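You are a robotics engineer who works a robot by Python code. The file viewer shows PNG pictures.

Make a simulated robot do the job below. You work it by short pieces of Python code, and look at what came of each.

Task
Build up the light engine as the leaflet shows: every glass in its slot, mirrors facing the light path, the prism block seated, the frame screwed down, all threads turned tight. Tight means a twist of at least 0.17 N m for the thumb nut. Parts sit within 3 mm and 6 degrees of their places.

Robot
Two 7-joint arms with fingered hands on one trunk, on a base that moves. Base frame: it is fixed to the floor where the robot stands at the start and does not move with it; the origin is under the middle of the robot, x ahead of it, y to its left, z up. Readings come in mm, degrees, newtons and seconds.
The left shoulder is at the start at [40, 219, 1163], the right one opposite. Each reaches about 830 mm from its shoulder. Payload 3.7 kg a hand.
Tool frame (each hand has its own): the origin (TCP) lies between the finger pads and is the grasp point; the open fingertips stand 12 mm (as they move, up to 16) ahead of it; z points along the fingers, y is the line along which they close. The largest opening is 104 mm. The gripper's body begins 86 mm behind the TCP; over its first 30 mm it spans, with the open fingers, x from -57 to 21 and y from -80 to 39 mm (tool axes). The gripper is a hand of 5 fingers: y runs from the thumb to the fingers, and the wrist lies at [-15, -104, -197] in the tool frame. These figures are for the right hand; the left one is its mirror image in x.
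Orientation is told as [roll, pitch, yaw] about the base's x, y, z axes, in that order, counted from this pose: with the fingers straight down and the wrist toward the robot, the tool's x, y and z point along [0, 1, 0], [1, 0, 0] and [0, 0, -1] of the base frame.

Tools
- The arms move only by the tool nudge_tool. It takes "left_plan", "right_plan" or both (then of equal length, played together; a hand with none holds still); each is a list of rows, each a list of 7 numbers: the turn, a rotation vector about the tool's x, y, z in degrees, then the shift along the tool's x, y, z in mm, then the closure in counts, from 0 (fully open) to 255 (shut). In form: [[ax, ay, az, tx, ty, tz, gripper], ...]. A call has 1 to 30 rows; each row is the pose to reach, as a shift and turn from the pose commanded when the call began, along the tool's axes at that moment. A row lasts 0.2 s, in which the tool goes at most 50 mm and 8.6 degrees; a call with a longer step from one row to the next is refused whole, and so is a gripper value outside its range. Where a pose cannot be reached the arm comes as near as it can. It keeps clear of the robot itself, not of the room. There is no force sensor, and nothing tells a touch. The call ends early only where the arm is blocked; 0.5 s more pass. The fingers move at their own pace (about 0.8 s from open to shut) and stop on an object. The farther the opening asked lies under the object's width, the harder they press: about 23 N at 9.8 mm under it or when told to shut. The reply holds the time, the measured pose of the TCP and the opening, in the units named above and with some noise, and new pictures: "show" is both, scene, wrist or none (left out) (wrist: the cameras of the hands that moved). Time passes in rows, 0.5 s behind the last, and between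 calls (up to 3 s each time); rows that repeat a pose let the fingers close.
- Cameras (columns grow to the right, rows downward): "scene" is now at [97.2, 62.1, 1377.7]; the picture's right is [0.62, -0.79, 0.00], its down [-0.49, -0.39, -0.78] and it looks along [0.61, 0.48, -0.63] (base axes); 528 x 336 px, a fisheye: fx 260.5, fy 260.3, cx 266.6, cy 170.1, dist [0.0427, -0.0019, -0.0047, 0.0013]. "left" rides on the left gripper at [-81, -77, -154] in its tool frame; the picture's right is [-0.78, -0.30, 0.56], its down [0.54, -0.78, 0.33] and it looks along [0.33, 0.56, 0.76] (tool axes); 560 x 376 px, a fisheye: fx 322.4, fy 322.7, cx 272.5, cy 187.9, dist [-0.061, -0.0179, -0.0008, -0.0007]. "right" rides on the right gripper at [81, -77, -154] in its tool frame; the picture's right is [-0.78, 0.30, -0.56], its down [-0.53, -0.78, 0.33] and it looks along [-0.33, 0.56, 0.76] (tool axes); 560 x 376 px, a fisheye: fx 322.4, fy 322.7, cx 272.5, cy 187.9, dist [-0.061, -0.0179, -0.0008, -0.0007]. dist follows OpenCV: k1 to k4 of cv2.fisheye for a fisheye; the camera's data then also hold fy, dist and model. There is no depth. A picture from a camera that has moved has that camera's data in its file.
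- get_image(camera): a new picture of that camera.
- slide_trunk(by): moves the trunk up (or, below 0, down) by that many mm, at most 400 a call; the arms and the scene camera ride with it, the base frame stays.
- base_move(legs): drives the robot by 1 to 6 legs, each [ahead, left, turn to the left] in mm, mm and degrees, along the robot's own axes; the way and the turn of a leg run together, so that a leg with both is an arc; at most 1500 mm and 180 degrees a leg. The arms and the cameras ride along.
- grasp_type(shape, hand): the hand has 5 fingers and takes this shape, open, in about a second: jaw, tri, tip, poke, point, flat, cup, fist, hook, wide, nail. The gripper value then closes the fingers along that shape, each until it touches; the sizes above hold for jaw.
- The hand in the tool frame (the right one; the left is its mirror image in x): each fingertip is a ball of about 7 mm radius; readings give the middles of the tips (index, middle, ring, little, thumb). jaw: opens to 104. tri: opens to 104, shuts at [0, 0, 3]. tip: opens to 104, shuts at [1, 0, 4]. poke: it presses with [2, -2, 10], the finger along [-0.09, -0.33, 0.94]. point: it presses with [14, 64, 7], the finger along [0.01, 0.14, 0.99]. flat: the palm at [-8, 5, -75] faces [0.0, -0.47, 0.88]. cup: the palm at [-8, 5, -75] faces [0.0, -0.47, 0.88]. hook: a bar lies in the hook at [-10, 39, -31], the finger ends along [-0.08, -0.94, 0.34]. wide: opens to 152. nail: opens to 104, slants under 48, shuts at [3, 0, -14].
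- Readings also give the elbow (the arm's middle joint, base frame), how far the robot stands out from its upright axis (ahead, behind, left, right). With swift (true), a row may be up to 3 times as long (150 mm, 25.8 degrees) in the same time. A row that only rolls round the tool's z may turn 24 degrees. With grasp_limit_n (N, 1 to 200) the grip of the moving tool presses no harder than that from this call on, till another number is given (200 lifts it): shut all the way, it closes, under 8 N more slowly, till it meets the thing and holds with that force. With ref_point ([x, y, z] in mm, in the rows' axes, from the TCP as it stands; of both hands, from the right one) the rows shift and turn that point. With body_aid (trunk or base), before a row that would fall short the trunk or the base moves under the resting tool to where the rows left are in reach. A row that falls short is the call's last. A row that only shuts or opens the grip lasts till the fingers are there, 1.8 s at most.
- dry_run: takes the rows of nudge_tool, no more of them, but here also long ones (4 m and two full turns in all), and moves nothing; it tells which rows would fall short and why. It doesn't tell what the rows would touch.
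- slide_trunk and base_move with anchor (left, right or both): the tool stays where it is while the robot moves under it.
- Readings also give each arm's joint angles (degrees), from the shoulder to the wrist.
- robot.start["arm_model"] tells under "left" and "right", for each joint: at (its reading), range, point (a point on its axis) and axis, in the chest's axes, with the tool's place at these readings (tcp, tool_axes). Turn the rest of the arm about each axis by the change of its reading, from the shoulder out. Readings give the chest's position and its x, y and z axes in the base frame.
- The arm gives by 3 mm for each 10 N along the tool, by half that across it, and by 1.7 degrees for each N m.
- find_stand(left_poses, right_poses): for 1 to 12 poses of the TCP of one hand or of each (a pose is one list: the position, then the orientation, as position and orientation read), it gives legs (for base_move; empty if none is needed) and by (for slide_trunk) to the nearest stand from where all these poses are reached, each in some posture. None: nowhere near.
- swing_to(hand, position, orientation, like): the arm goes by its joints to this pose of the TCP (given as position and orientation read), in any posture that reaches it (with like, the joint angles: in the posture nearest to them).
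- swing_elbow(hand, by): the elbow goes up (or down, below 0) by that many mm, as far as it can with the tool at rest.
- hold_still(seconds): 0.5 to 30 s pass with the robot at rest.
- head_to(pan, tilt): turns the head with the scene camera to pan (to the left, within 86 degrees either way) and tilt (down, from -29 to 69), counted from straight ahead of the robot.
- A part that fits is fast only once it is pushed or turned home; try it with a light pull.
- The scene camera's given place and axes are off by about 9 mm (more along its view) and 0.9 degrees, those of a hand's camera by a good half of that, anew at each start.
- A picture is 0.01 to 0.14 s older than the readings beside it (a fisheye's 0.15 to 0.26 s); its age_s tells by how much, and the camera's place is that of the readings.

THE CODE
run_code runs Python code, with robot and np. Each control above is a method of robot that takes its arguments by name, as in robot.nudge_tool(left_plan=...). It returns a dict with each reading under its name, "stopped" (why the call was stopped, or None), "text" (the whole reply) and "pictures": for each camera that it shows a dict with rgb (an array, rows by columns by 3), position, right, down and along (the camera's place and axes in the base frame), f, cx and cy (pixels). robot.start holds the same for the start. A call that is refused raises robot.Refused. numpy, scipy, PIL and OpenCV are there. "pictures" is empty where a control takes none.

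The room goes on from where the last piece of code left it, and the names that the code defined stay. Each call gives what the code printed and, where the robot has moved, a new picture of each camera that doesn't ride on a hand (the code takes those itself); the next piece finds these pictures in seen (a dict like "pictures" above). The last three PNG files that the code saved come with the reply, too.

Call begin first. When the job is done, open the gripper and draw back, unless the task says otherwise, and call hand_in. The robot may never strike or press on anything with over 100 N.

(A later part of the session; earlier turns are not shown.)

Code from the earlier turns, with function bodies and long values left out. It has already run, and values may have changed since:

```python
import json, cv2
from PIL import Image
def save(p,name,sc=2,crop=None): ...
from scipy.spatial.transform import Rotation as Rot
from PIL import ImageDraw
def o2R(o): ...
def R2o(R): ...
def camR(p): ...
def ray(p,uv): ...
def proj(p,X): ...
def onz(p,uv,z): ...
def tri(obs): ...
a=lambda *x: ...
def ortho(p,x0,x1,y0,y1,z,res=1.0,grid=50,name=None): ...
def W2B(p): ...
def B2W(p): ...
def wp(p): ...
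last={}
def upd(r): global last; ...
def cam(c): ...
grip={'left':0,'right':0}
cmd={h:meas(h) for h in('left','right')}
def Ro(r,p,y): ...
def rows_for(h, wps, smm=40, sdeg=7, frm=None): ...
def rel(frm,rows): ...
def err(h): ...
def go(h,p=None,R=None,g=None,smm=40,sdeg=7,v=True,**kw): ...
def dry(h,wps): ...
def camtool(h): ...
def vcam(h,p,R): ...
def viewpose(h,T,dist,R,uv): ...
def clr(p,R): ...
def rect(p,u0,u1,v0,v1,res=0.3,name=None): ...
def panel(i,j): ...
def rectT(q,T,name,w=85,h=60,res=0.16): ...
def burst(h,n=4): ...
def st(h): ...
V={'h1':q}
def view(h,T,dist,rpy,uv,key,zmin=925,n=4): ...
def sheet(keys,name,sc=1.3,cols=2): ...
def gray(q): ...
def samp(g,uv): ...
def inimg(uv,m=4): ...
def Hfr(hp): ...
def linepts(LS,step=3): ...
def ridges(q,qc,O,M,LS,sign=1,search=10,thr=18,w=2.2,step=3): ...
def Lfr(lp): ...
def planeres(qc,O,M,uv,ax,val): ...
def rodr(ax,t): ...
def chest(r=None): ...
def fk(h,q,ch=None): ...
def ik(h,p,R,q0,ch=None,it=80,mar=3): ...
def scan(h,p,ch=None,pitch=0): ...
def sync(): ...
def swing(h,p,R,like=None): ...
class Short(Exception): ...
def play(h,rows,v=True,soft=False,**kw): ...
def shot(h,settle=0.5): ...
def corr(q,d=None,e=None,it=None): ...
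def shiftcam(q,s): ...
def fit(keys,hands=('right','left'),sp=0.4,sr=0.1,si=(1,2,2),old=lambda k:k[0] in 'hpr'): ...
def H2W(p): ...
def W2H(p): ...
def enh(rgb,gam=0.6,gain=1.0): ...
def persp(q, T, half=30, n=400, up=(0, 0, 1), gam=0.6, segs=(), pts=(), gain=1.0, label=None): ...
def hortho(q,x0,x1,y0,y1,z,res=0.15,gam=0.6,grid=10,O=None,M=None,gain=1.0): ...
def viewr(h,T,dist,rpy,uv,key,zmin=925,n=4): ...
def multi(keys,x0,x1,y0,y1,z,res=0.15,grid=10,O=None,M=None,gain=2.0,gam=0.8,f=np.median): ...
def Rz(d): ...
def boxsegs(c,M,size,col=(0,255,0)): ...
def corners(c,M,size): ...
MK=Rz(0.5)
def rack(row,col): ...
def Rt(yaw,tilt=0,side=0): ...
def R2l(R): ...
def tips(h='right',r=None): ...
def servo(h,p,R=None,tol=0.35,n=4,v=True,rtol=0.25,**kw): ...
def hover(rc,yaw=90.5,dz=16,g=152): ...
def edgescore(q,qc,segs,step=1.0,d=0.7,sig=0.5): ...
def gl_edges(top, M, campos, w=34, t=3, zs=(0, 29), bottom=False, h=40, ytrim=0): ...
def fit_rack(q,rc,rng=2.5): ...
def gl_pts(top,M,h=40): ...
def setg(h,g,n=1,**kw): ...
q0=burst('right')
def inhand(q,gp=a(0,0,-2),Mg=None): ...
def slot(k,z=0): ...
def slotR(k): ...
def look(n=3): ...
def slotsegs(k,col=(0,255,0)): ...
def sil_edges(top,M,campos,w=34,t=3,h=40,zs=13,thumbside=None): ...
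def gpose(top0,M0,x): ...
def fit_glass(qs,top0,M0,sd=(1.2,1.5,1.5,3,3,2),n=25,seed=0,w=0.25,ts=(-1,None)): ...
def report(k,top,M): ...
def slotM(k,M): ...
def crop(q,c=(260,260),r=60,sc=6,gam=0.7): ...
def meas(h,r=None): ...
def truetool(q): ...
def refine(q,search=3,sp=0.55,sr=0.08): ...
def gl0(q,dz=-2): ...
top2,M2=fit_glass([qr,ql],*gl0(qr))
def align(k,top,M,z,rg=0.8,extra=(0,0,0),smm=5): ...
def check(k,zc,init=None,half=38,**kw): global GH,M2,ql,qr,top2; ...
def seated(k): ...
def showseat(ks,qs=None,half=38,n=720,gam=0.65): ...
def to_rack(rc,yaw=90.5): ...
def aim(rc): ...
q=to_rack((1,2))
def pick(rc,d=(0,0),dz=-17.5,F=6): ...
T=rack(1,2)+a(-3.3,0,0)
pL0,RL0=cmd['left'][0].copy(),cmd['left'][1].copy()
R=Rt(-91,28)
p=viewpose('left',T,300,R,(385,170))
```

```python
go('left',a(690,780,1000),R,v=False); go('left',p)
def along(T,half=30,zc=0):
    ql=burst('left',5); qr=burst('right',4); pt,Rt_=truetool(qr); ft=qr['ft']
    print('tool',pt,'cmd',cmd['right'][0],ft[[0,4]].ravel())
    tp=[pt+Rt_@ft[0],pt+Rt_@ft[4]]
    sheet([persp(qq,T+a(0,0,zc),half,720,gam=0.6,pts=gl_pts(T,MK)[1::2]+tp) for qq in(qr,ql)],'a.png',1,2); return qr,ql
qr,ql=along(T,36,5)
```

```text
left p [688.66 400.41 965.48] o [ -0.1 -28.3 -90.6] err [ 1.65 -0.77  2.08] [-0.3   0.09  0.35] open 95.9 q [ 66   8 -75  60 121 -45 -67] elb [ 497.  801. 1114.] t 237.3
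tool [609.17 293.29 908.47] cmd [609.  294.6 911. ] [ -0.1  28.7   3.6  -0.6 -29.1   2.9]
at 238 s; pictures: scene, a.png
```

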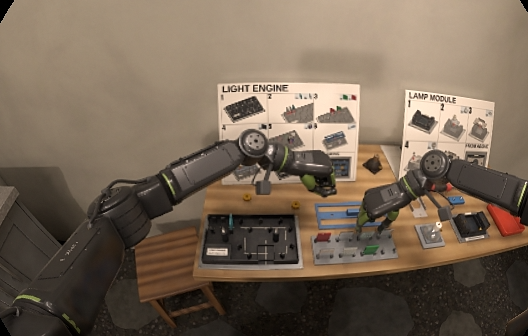

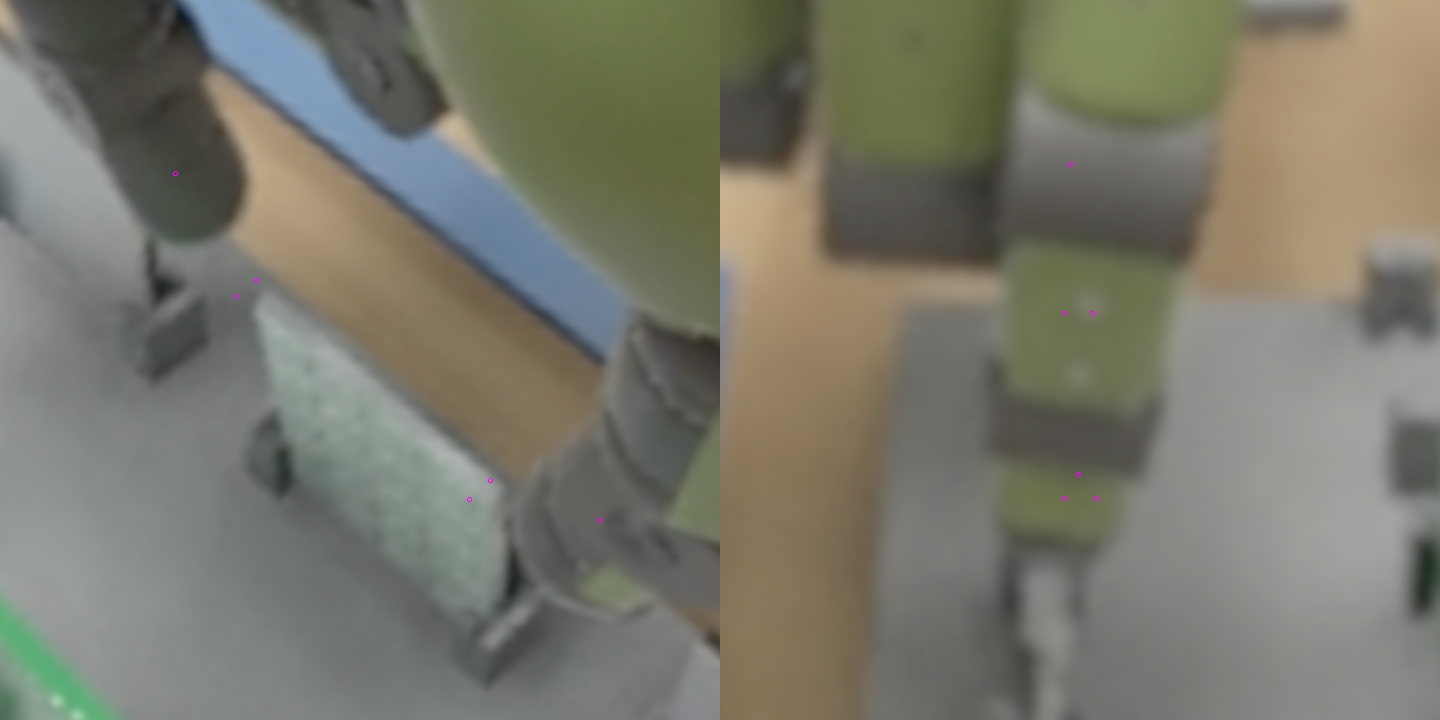

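```python
go('right',cmd['right'][0]+a(-1.0,-0.5,-17),smm=4)
ims=[crop(burst('right',2),sc=4)]; iml=[persp(burst('left',2),T,30,480)]
for g in(168,177):
    setg('right',g,2); ims.append(crop(burst('right',2),sc=4)); iml.append(persp(burst('left',2),T,30,480))
sheet(ims+iml,'a.png',1,3)
```

```text
right p [608.04 293.88 893.13] o [ 0.  -0.1 90.6] err [ 0.04 -0.23 -0.87] [0.1 0.  0.1] open 41.3 q [  84   60 -108   89  127  -53  -81] elb [ 382.   72. 1209.] t 239.6
open 34.1 [ 0.1 24.9  4.9] [ -0.5 -26.4   3. ] [ 0.08 -0.54 -0.77]
open 25.1 [ 1.2 19.4  3.9] [  1.2 -21.1   2.4] [ 0.62  0.18 -0.77]
at 245 s; pictures: scene, a.png
```

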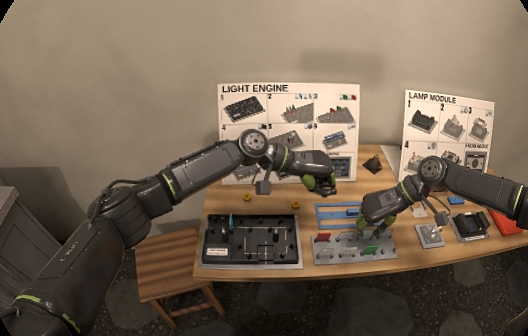

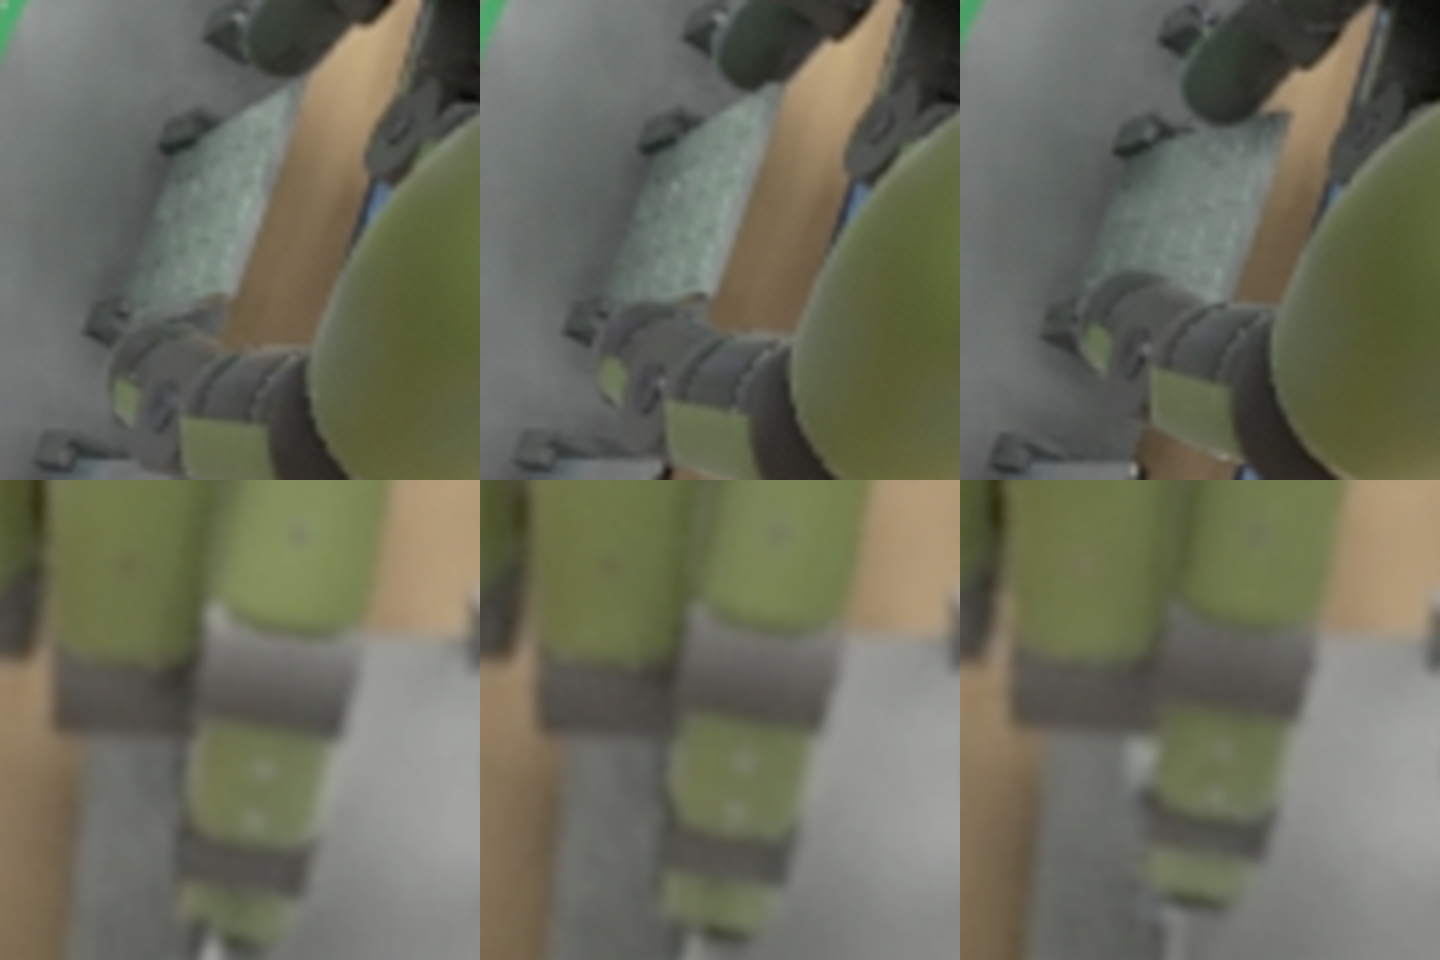

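```python
setg('right',154,2)
go('right',cmd['right'][0]+a(0,0,25),smm=5)
go('right',a(590,300,1000),Ro(0,0,90))
go('left',a(690,520,1010),v=False)
go('right',a(590,300,1000),Ro(0,0,5))
upd(robot.grasp_type(shape='nail',hand='right')); grip['right']=0; print(last['right_opening'],last['right_fingertips'])
R=Rt(-88,45); p=viewpose('left',a(590,300,1010),270,R,(385,170)); print(p,dry('left',[(p,R)]))
```

```text
open 38.1 [-0.5 27.1  4.1] [ -0.1 -28.4   3.4] [ 1.1  -0.52 -1.47]
right p [607.66 295.16 919.03] o [-0.1  0.  90.6] err [-0.34  1.06  0.03] [ 0.  -0.1  0.1] open 38.1 q [  86   61 -107   91  126  -56  -78] elb [ 378.   66. 1219.] t 247.6
right p [590.82 300.43 998.73] o [-0.1 -0.3 90. ] err [ 0.82  0.43 -1.27] [ 0.3 -0.1 -0. ] open 38.1 q [  96   66 -105  100  125  -62  -68] elb [ 351.   51. 1247.] t 248.7
right p [589.13 301.75 999.63] o [-0.  -0.1  4.9] err [-0.87  1.75 -0.37] [ 0.01 -0.1  -0.1 ] open 38.1 q [ 104   72 -114  132   52  -60   66] elb [ 320.   40. 1254.] t 253.7
97.7 [[0.2, 58.8, 1.8], [-8.0, -4.2, -46.8], [-24.9, -6.6, -55.0], [-35.2, -8.6, -61.8], [-0.1, -58.9, 1.8]]
[ 663.33  397.22 1034.85] every row is in reach
left fingertips at the last pose, as now bent (base frame): [[568.0, 551.0, 1073.0], [582.0, 555.0, 1071.0], [596.0, 564.0, 1073.0], [607.0, 570.0, 1076.0], [563.0, 506.0, 1062.0]]
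at 255 s; pictures: scene
```

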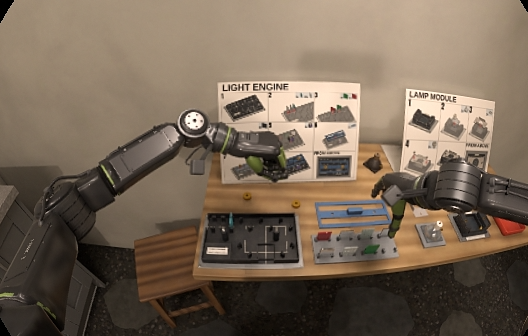

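```python
go('left',p+a(0,25,0),R)
ims=[];imr=[]
for g in(130,152,175,205):
    setg('right',g,2,grasp_limit_n=200); ql=burst('left',3); qr=burst('right',3); pr,Rr=truetool(qr); ft=qr['ft']; T=[pr+Rr@ft[0],pr+Rr@ft[4]]
    segs=[(pr+Rr@a(0,y,-40),pr+Rr@a(0,y,20),(0,255,255)) for y in(-41,-17,17,41)]+[(pr+Rr@a(0,-50,z),pr+Rr@a(0,50,z),(0,255,255)) for z in(0,-20)]
    ims.append(persp(ql,pr+a(0,0,12),55,480,pts=T,segs=segs)); imr.append(persp(qr,pr,45,480,pts=T))
sheet(ims[:3]+imr[:3]+[ims[3],imr[3]],'a.png',1,3)
```

```text
left p [ 664.97  421.74 1035.18] o [ -0.3 -45.  -87.5] err [ 1.63 -0.47  0.34] [-0.01  0.21  0.29] open 95.9 q [ 59  19 -66  79 127 -38 -69] elb [ 474.  855. 1082.] t 256.0
open 50.6 [  0.   31.6 -12.1] [ -0.1 -33.8 -13.9] [-0.4   2.07 -0.77]
open 42.1 [  1.2  27.9 -14.1] [  1.2 -29.4 -15.2] [-0.39  2.17 -0.77]
open 32.3 [  2.1  23.3 -14.3] [  1.7 -24.1 -15.2] [-0.39  2.17 -0.77]
open 21.4 [  3.7  17.9 -14.1] [  2.1 -17.9 -15.1] [-0.39  2.17 -0.77]
at 265 s; pictures: scene, a.png
```

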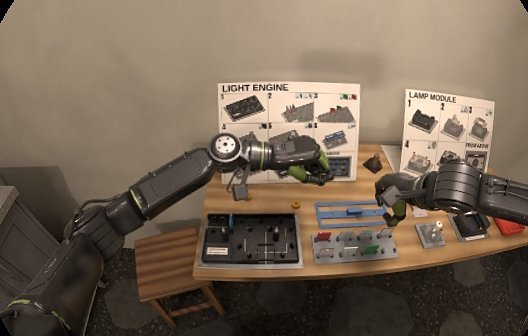

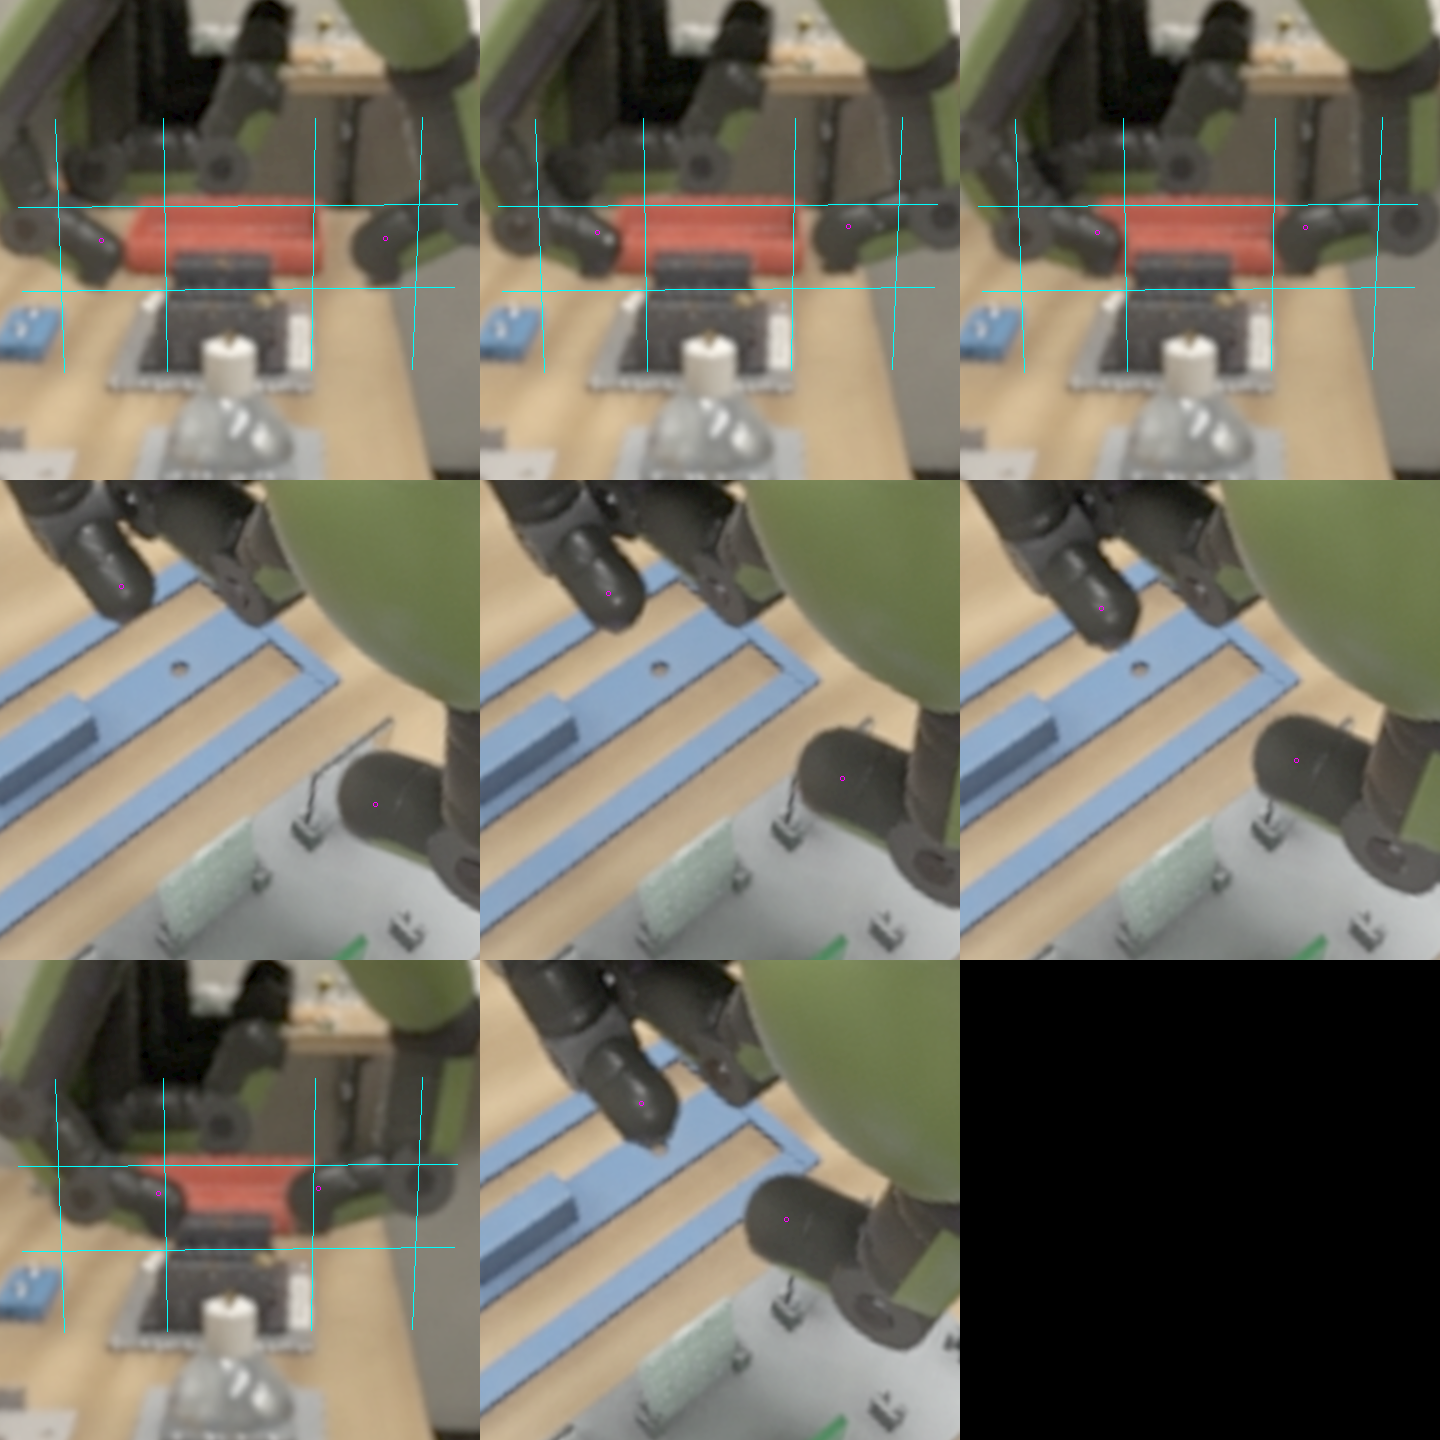

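```python
go('left',a(690,520,1010),Rt(-91,28),v=False)
upd(robot.grasp_type(shape='tip',hand='right')); grip['right']=0
setg('right',152,1)
go('right',a(600,300,985),Ro(0,0,90.5),v=False)
T=rack(1,2)+a(2.5,0,0)
go('right',T+a(0,0,45),v=False); go('right',T+a(0,0,16),smm=10)
def toolcam(q):
    pt,Rt_=truetool(q); qc=corr(q); o=dict(qc); o['position']=(qc['position']-pt)@Rt_
    for k in('right','down','along'): o[k]=qc[k]@Rt_
    return o
def profile(q,z,y0=-6,y1=11,xs=np.arange(-9,9.01,0.1)):
    tc=toolcam(q); ys=np.arange(y0,y1,0.5); X,Y=np.meshgrid(xs,ys); uv=proj(tc,np.stack([X,Y,np.full_like(X,z)],-1))
    return xs,np.array([samp(q['rgb'][...,c].astype(float),uv).mean(0) for c in range(3)]).T
def strip(q,z,label='',res=0.06):
    tc=toolcam(q); ys=np.arange(24,-24,-res); xs=np.arange(10,-10,-res); X,Y=np.meshgrid(xs,ys); uv=proj(tc,np.stack([X,Y,np.full_like(X,z)],-1)).astype(np.float32)
    im=Image.fromarray(enh(cv2.remap(q['rgb'],uv[...,0],uv[...,1],cv2.INTER_LANCZOS4),0.85)); d=ImageDraw.Draw(im)
    for x in range(-8,9):
        for y in(-8,0,8): c=(10-x)/res; r=(24-y)/res; d.line([(c,r-(12 if x==0 else 4)),(c,r+(12 if x==0 else 4))],fill=(255,0,255))
        if x%2==0: d.text(((10-x)/res-4,24/res+14),str(x),fill=(255,255,0))
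    for y in(-17,17): d.line([(0,(24-y)/res),(20/res,(24-y)/res)],fill=(0,255,255))
    d.text((3,3),label,fill=(255,255,0)); return np.array(im)
def faredge(q,z,lo=-7,hi=3,**kw):
    xs,P=profile(q,z,**kw); g=np.linalg.norm(np.gradient(P,axis=0),axis=1)*10
    pk=[(round(xs[i],1),round(g[i],1)) for i in range(1,len(xs)-1) if g[i]>g[i-1] and g[i]>=g[i+1] and g[i]>3]
    return [(float(x),float(y)) for x,y in pk]
qh=burst('right',5)
print(faredge(q0,-1.8),faredge(qh,14.5))
sheet([strip(q0,-1.8,'teal held'),strip(q,14.5,'attempt1 hover'),strip(qh,14.5,'now')],'a.png',1,3)
```

```text
open 41.8 [ 0.2 27.8  3.7] [  0.3 -28.9   3.1] [-0.39  2.17 -0.77]
right p [614.48 294.14 909.73] o [ 0.  -0.1 90.2] err [-0.31 -0.47 -1.27] [ 0.1  0.  -0.3] open 41.5 q [  86   60 -108   89  128  -55  -80] elb [ 383.   72. 1219.] t 273.5
[(-2.2, 18.6), (0.1, 21.6), (3.3, 4.9), (6.7, 5.8), (7.3, 6.0)] [(-1.5, 71.1), (2.0, 16.8), (4.7, 7.0), (6.0, 16.3)]
at 274 s; pictures: scene, a.png
```

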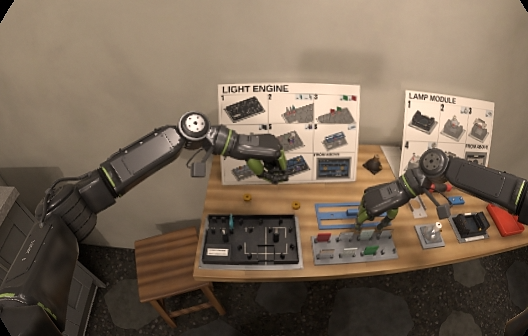

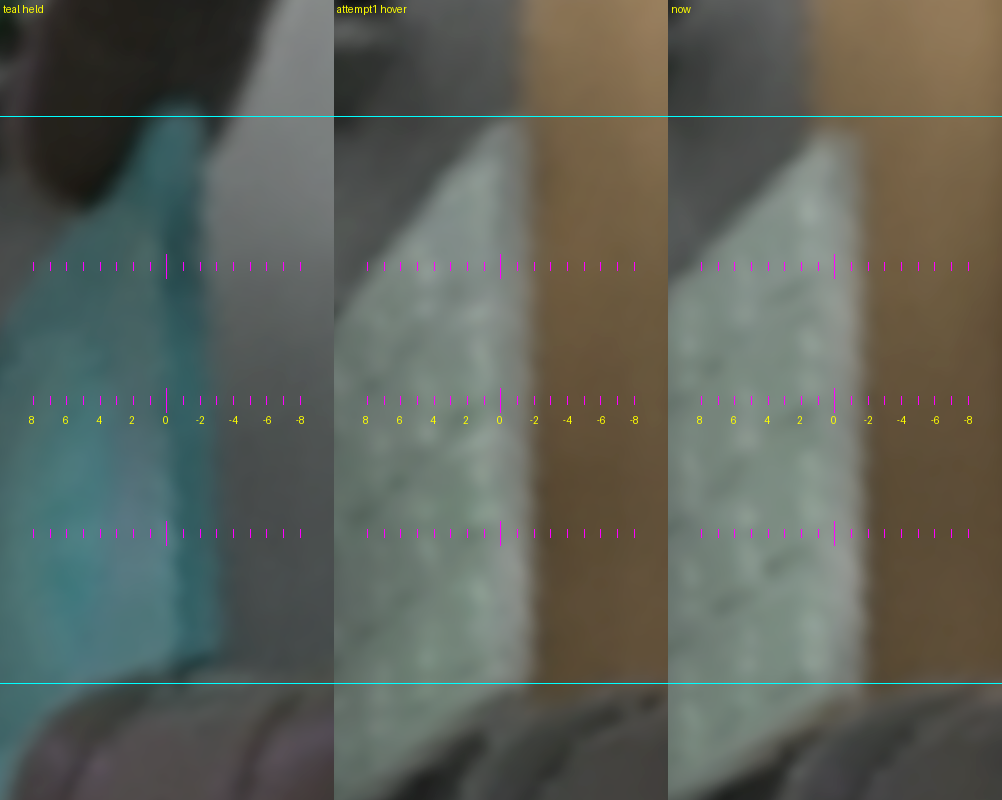

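```python
def fe(q,z,lo=-6,hi=1.5):
    pk=[p for p in faredge(q,z) if lo<p[0]<hi]; 
    return pk
go('right',cmd['right'][0]+a(-0.7,-0.7,-17),smm=4)
q1=burst('right',5); print(fe(q1,-2.5),q1['ft'][[0,4]].ravel())
sheet([strip(q1,-2.5,'pre'),crop(q1,sc=6)[:, :] if False else strip(q0,-1.8,'teal')],'a.png',1,2)
```

```text
right p [615.05 294.44 893.83] o [-0.  -0.2 90.3] err [ 0.95  0.54 -0.17] [ 0.2  0.  -0.2] open 41.5 q [  83   59 -108   87  128  -54  -82] elb [ 387.   76. 1209.] t 275.3
[(-5.2, 3.8), (-1.3, 42.2), (0.5, 38.6)] [  0.2  27.8   3.7   0.3 -28.9   3.1]
at 276 s; pictures: scene, a.png
```

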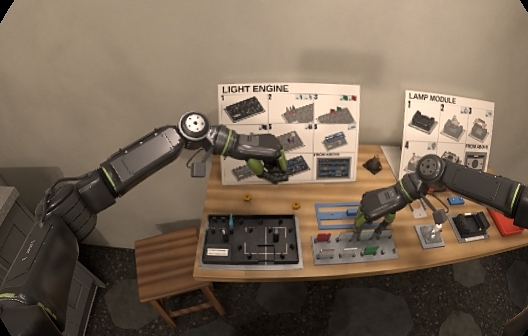

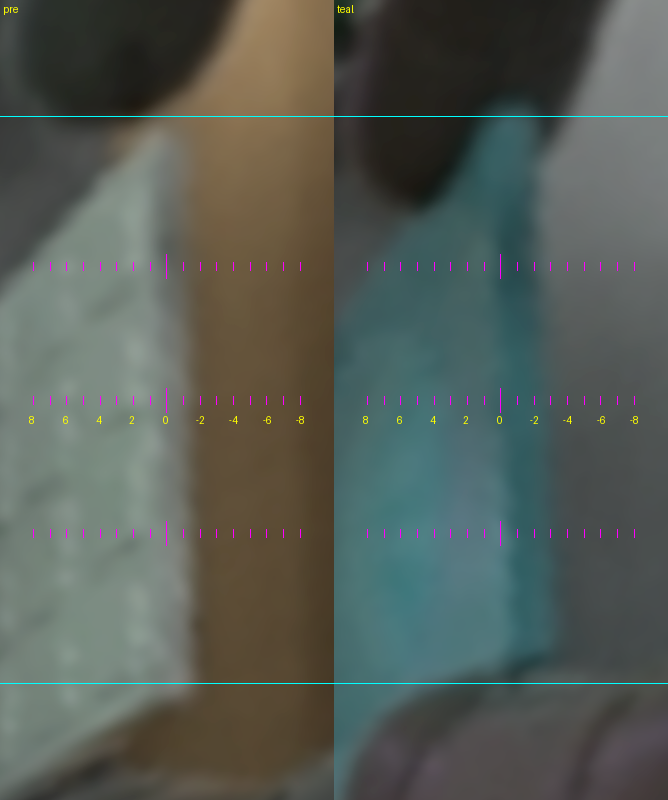

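```python
def farx(q,z,guess,rng=1.6):
    pk=[p for p in faredge(q,z) if abs(p[0]-guess)<rng]; m=max(p[1] for p in pk)
    return min(p[0] for p in pk if p[1]>0.4*m)
def trim(target,z=-2.5,guess=-1.5,tol=0.16,n=8):
    for i in range(n):
        q=burst('right',4); x=farx(q,z,guess); print('far',x,end='; ')
        if abs(x-target)<tol: break
        d=np.clip(x-target,-1,1)*0.7; d=np.sign(d)*max(abs(d),0.2); guess=x-d
        go('right',cmd['right'][0]+cmd['right'][1]@a(d,0,0),v=False)
    return q
q1=trim(-2.1)
def watch(n=4,z=-2.5):
    qs=[]
    for i in range(n):
        q=shot('right'); qs.append(q); print(last['right_opening'],q['ft'][[0,4]].ravel(),fe(q,z,-8,4))
    return qs
setg('right',170,1,grasp_limit_n=2); qs=watch(2)
sheet([strip(x,-2.5) for x in [q1]+qs],'a.png',1,3)
```

```text
far -1.3; far -2.5; far -2.4; far -2.4; far -2.5; far -2.5; far -1.2; far -1.3; open 32.7 [-0.1 23.6  3.6] [ -0.2 -24.9   3. ] [ 1.28 -0.34  0.23]
33.8 [  0.2  24.5   4.   -0.2 -24.9   3. ] [(-6.8, 3.2), (-5.7, 3.2), (-2.4, 55.2), (-0.8, 21.5), (1.3, 17.8)]
33.8 [  0.2  24.5   4.   -0.2 -24.9   3. ] [(-6.4, 3.1), (-3.8, 5.9), (-2.4, 53.9), (-0.8, 22.3), (1.3, 18.8)]
at 285 s; pictures: scene, a.png
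```

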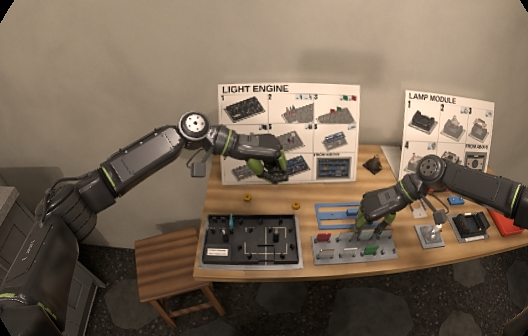

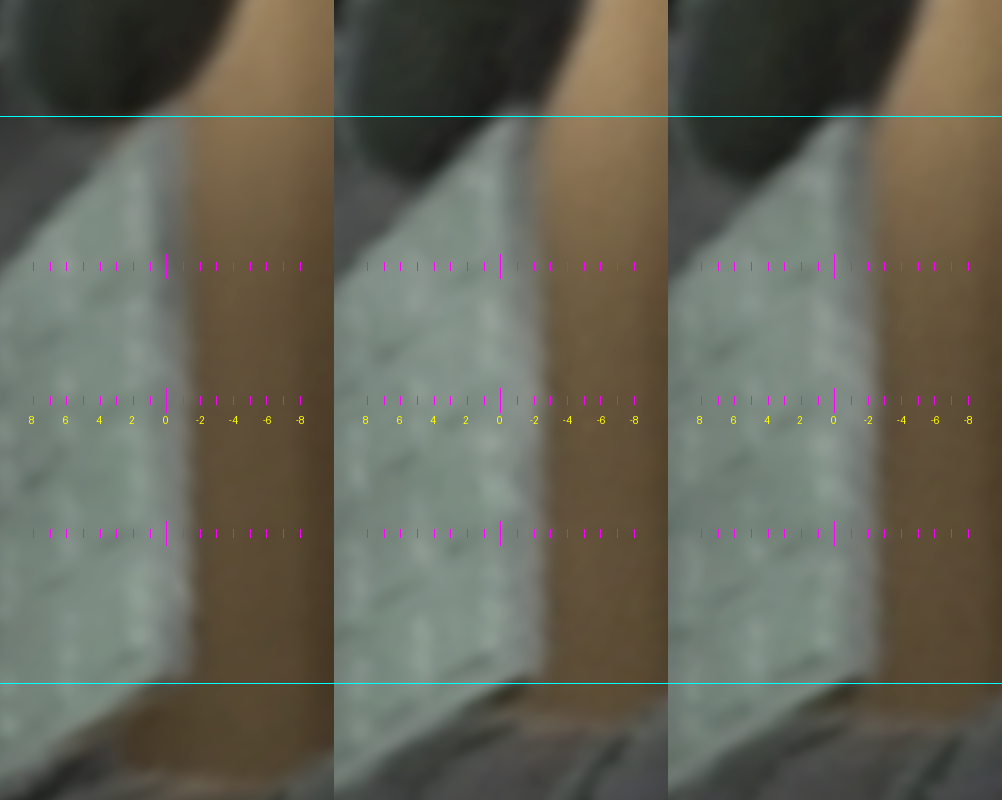

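```python
setg('right',255,1,grasp_limit_n=2); qs=watch(1)
if last['right_opening']<29: setg('right',156,1)
else: qs+=watch(4)
sheet([strip(x,-2.5) for x in qs[:1]+qs[-2:]],'a.png',1,3)
```

```text
open 29.5 [ 0.2 22.5  3.6] [ -0.3 -24.    2.3] [ 1.4  -0.26  0.23]
29.3 [  0.2  22.5   3.6  -0.3 -24.    2.3] [(-6.2, 4.8), (-2.4, 45.5), (-0.8, 20.4), (1.3, 18.6)]
29.3 [  0.2  22.5   3.6  -0.3 -24.    2.3] [(-6.1, 4.6), (-2.4, 48.0), (-0.7, 22.2), (1.3, 18.7)]
29.3 [  0.2  22.5   3.6  -0.3 -24.    2.3] [(-6.6, 4.6), (-3.9, 6.0), (-2.4, 49.9), (-0.8, 20.1), (1.3, 19.6)]
29.3 [  0.2  22.5   3.6  -0.3 -24.    2.3] [(-6.5, 4.0), (-3.9, 5.4), (-2.4, 48.8), (-0.8, 22.1), (1.3, 18.8)]
29.3 [  0.2  22.5   3.6  -0.3 -24.    2.3] [(-6.1, 4.3), (-2.4, 50.2), (-0.7, 20.3), (1.3, 19.2)]
at 288 s; pictures: scene, a.png
```

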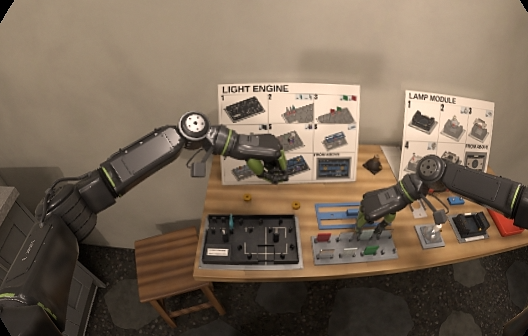

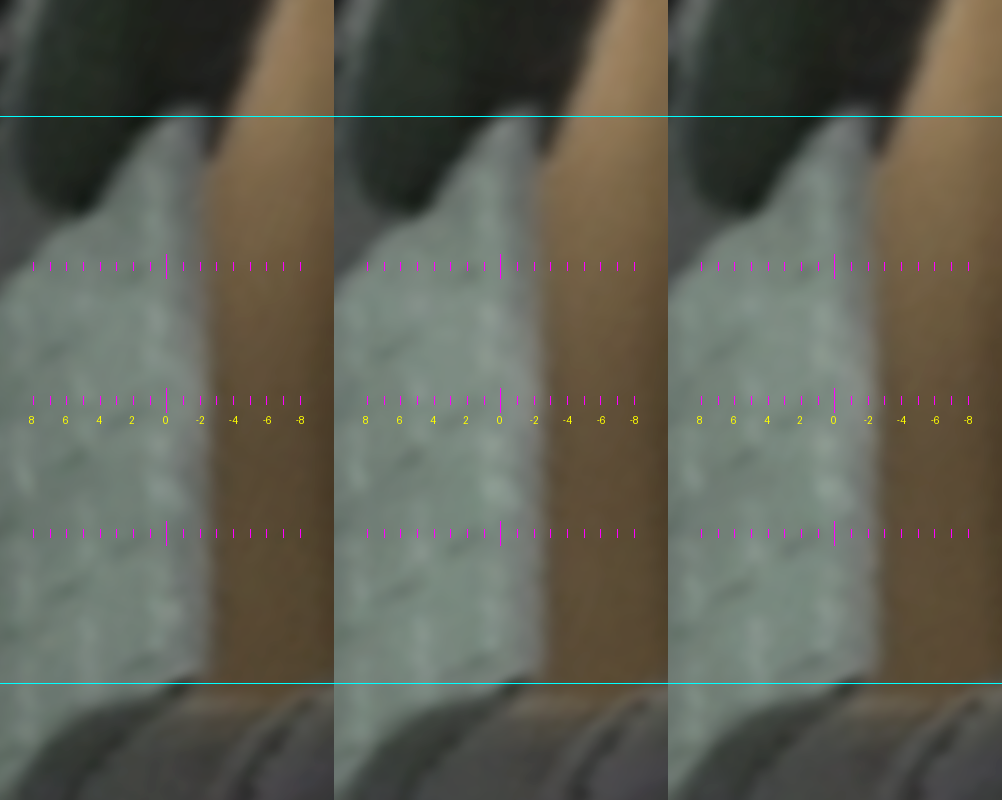

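```python
go('right',cmd['right'][0]+a(-0.3,0,6),smm=2); qs=watch(1)
go('right',cmd['right'][0]+a(0,0,9),smm=2); qs+=watch(1); upd(robot.hold_still(seconds=3)); qs+=watch(1)
sheet([strip(x,-2.5) for x in qs],'a.png',1,3)
sheet([persp(qs[-1],truetool(qs[-1])[0]-a(0,0,10),45,700,gam=0.9,pts=gl_pts(*gl0(qs[-1])))],'b.png',1,1)
```

```text
right p [614.16 293.48 899.63] o [ 0.  -0.1 90.2] err [ 0.85 -0.42 -0.37] [ 0.1  0.  -0.3] open 29.3 q [  84   59 -107   88  128  -54  -81] elb [ 383.   70. 1210.] t 289.3
29.3 [  0.2  22.5   3.6  -0.3 -24.    2.3] [(-6.7, 12.5), (-4.5, 5.6), (-2.2, 44.8), (-0.2, 33.2), (1.4, 20.9)]
right p [612.96 292.99 909.33] o [ 0.  -0.1 90.3] err [-0.35 -0.91  0.33] [ 0.1  0.  -0.2] open 29.3 q [  86   60 -109   89  128  -54  -80] elb [ 382.   73. 1219.] t 291.3
29.3 [  0.2  22.5   3.6  -0.3 -24.    2.3] [(-6.9, 40.9), (-4.7, 6.1), (-2.5, 47.4), (-0.6, 31.4), (1.3, 18.3), (2.9, 3.9)]
29.3 [  0.2  22.5   3.6  -0.3 -24.    2.3] [(-7.0, 44.7), (-2.5, 50.6), (-0.7, 27.2), (1.3, 18.6), (3.0, 4.6)]
at 295 s; pictures: scene, a.png, b.png
```

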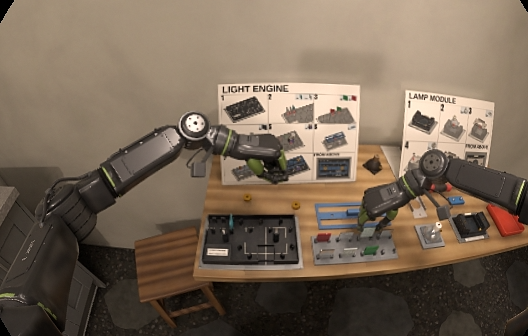

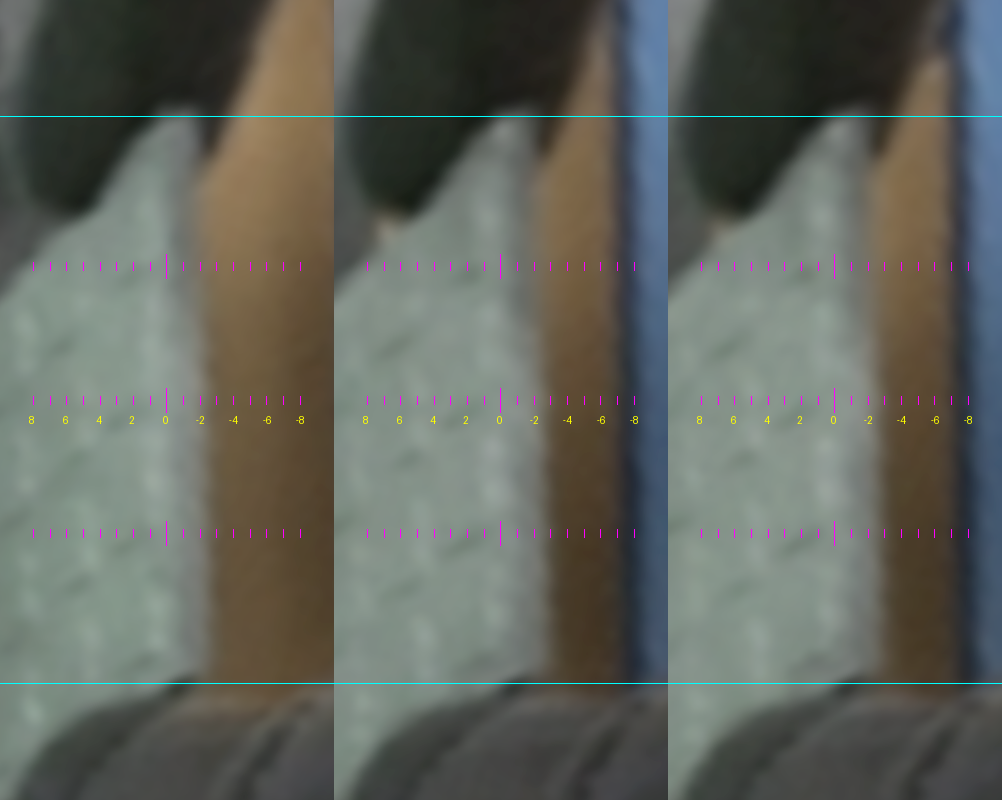

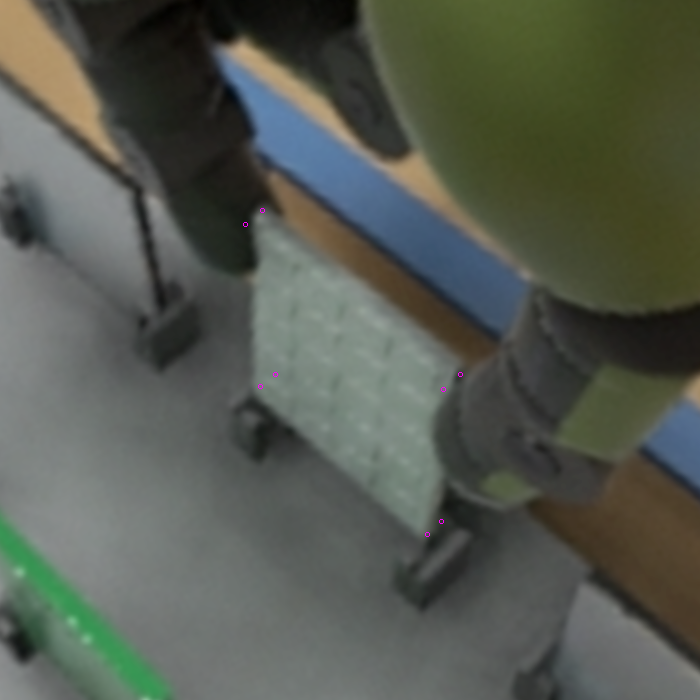

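```python
go('left',a(690,780,1010),v=False); go('left',pL0,RL0)
def carry(k,z=70):
    p=cmd['right'][0]; go('right',a(p[0],p[1],985),smm=20,v=False)
    go('right',a(610,470,995),Ro(0,0,45),smm=30,v=False); watch(1)
    go('right',slot(k,125),slotR(k),smm=30,v=False); watch(1)
    go('right',slot(k,z),smm=12)
TT=2.4
def sil_edges(top,M,campos,w=34,t=TT,h=40,zs=13,thumbside=None):
    c=(campos-top)@M; sx=np.sign(c[0]); P=lambda x,y,z: top+M@a(x,y,-z)
    S_=[(P(-sx*t/2,-w/2+5,0),P(-sx*t/2,w/2-3,0)),(P(sx*t/2,-w/2+1,h),P(sx*t/2,w/2-1,h))]
    for s in(-1,1):
        xs=-sx if s*c[1]>w/2 else sx
        z0=zs if s!=thumbside else 30
        S_.append((P(xs*t/2,s*w/2,z0),P(xs*t/2,s*w/2,h-.5)))
    return S_
def gl_pts(top,M,h=40): return corners(top-M[:,2]*h/2,M,a(TT,34,h))
carry(2)
def GHf(x=-1.2,y=0,z=-2.5,rv=(0,0,0)): return (a(x,y,z),np.diag([-1,1,-1.])@Rot.from_rotvec(rv,degrees=True).as_matrix())
check(2,42,init=GHf(rv=(0,3,0)),sd=(1.2,1.2,1.5,2,2.5,1.5),half=42)
```

```text
left p [713.66 783.84 943.08] o [ -0.2 -33.3 -79.8] err [0.83 0.39 1.17] [-0.32  0.11  0.09] open 95.9 q [ 54  46 -58  57 140 -72 -94] elb [ 401.  992. 1106.] t 298.6
31.3 [  0.2  22.5   3.6  -1.1 -23.7   3.2] [(-6.9, 8.8), (-4.6, 14.5), (-2.7, 41.2), (-0.2, 8.5), (1.1, 15.3), (2.8, 3.1), (3.9, 19.5)]
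29.8 [  0.2  22.5   3.6   0.3 -24.8   3.2] [(-2.3, 78.5), (-0.6, 27.0), (1.0, 6.6)]
right p [652.91 667.53 927.93] o [0.1 0.1 0.5] err [-1.35  0.46  0.11] [ 0.1   0.1  -0.02] open 29.8 q [  85   -2 -104   86   48  -78   97] elb [ 521.  364. 1196.] t 307.3
R (array([-0.8 , -0.16, -0.31,  0.1 , -0.  , -0.07]), array([ 0, 42, 10, 23, 21]), 108) 
L (array([-0.34, -0.57, -0.27,  0.03, -0.03,  0.07]), array([34, 27,  0,  0, 12]), 30)
tool in H [ 76.13 113.14  69.04] cmd [ 76.05 112.    70.  ]
-406.3 [-0.11  0.06 -0.22  0.09  1.44  1.16]
-406.3 [-0.11  0.06 -0.23  0.07  1.44  1.16]
-405.5 [-0.06 -0.16 -0.34  1.48  1.44  1.66]
bottom rel slot (normal,along,z) [-2.71  0.13 31.41] top [ 0.44  0.12 71.29] rot [0.06 4.52 1.18]
in hand [-1.58  0.04 -2.25] [0.12 4.44 1.16]
at 308 s; pictures: scene, a.png
```

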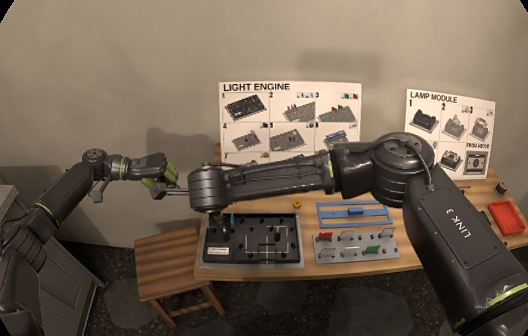

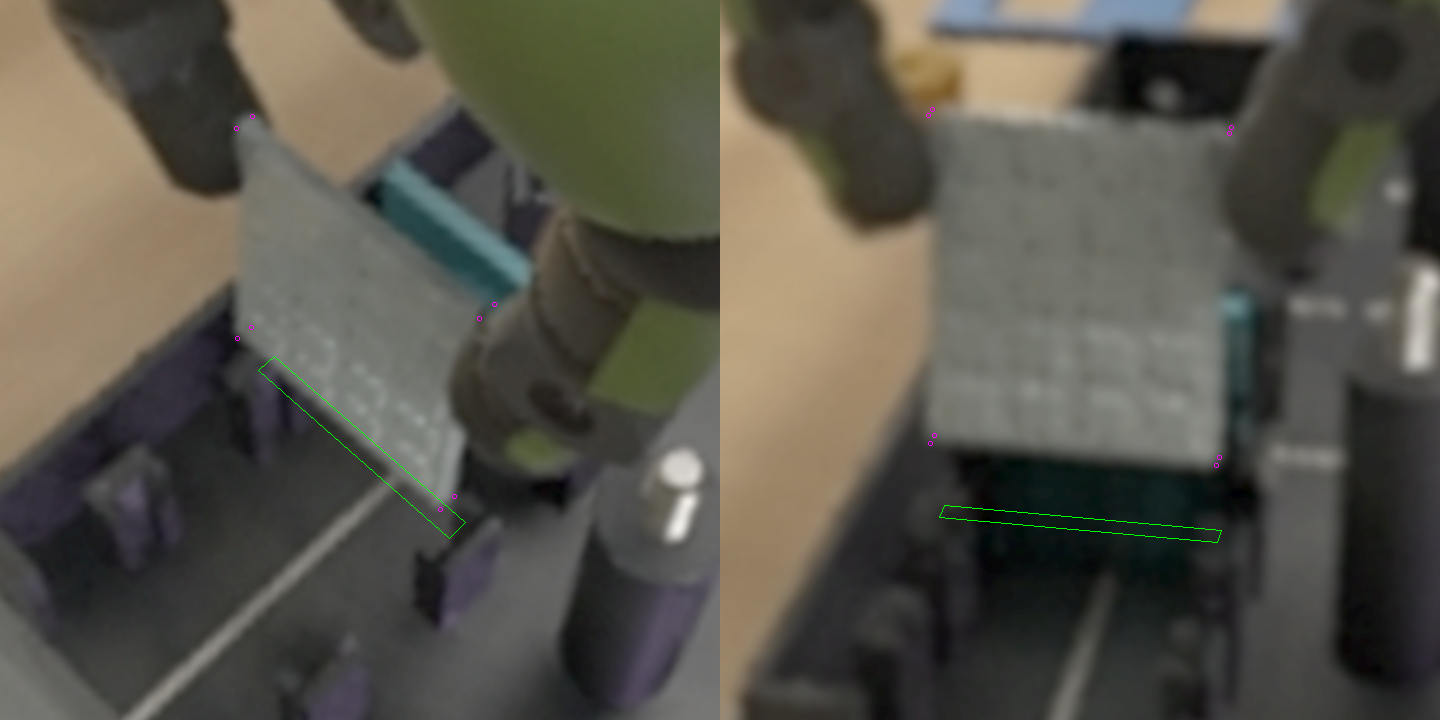

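```python
align(2,top2,M2,24,rg=0.95)
check(2,35,init=GH,sd=(.7,.7,1,1.2,1.2,1))
```

```text
right p [655.34 666.89 921.13] o [-4.4 -0.2 -0.4] err [ 1.19 -0.37  0.63] [-0.11 -0.22  0.2 ] open 29.8 q [  81   -4 -102   82   45  -83   94] elb [ 517.  380. 1183.] t 309.2
R (array([ 0.03,  1.18, -0.02, -0.03,  0.11,  0.04]), array([ 0, 40, 12, 21, 22]), 104) 
L (array([-0.35, -0.59, -0.26,  0.04, -0.04,  0.07]), array([33, 25,  0,  0, 10]), 27)
tool in H [ 76.77 113.59  62.15] cmd [ 75.94 112.19  62.68]
-400.9 [ 0.02 -0.21 -0.3   1.18  0.4   0.42]
-400.9 [ 0.04 -0.2  -0.32  1.16  0.41  0.43]
-400.9 [ 0.02 -0.21 -0.29  1.18  0.42  0.44]
bottom rel slot (normal,along,z) [-0.37  1.08 24.22] top [-0.02  0.11 64.21] rot [1.39 0.49 0.65]
in hand [-1.73 -0.58 -1.94] [1.3  4.85 1.53]
at 310 s; pictures: scene, a.png
```

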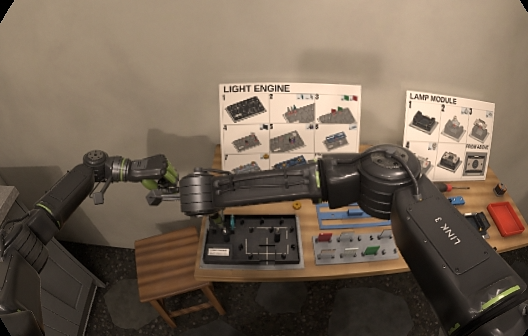

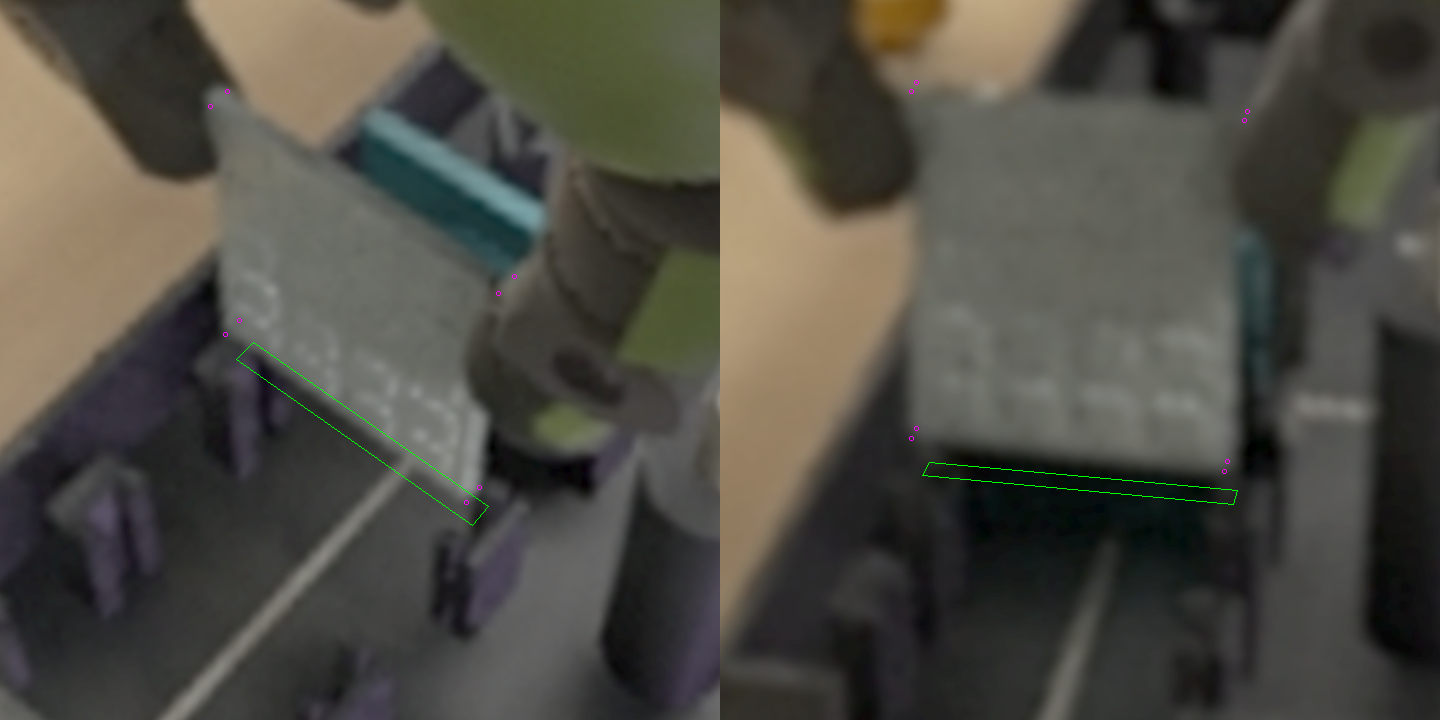

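```python
GH1=GH
align(2,top2,M2,23,rg=0.3,extra=(0,0.3,0))
go('right',cmd['right'][0]+a(0,0,-11),smm=1.5); watch(1)
check(2,30,init=GH1,sd=(.7,.7,1.5,1.2,1.2,1),half=45)
```

```text
right p [654.32 667.99 918.33] o [-4.4  0.5 -0.9] err [ 0.66  1.   -0.95] [ 0.05  0.07 -0.1 ] open 29.8 q [  80   -4 -100   81   45  -84   92] elb [ 517.  379. 1174.] t 310.7
right p [654.42 666.86 907.43] o [-4.4  0.5 -0.9] err [ 0.76 -0.13 -0.85] [ 0.05  0.07 -0.1 ] open 29.8 q [ 74  -4 -95  81  38 -87  89] elb [ 511.  374. 1143.] t 312.5
29.8 [  0.2  22.5   3.6   0.3 -24.8   3.2] [(-2.7, 45.0), (-0.6, 18.0), (1.3, 3.5)]
R (array([-0.13,  0.35,  0.2 , -0.03,  0.09,  0.02]), array([ 0, 40, 14, 22, 18]), 108) 
L (array([-0.28, -0.59, -0.35,  0.03, -0.04,  0.06]), array([34, 49,  0,  0,  8]), 28)
tool in H [ 75.66 113.09  49.63] cmd [ 75.44 111.92  50.47]
-387.6 [-0.26  0.37  0.65 -0.6   0.22 -0.43]
-387.6 [-0.29  0.35  0.69 -0.59  0.19 -0.45]
-387.6 [-0.29  0.36  0.69 -0.59  0.18 -0.42]
bottom rel slot (normal,along,z) [-0.19 -0.25 12.36] top [ 0.3  -0.42 52.36] rot [ 0.25  0.7  -0.24]
in hand [-1.59 -0.02 -2.61] [0.68 5.07 1.13]
at 314 s; pictures: scene, a.png
```

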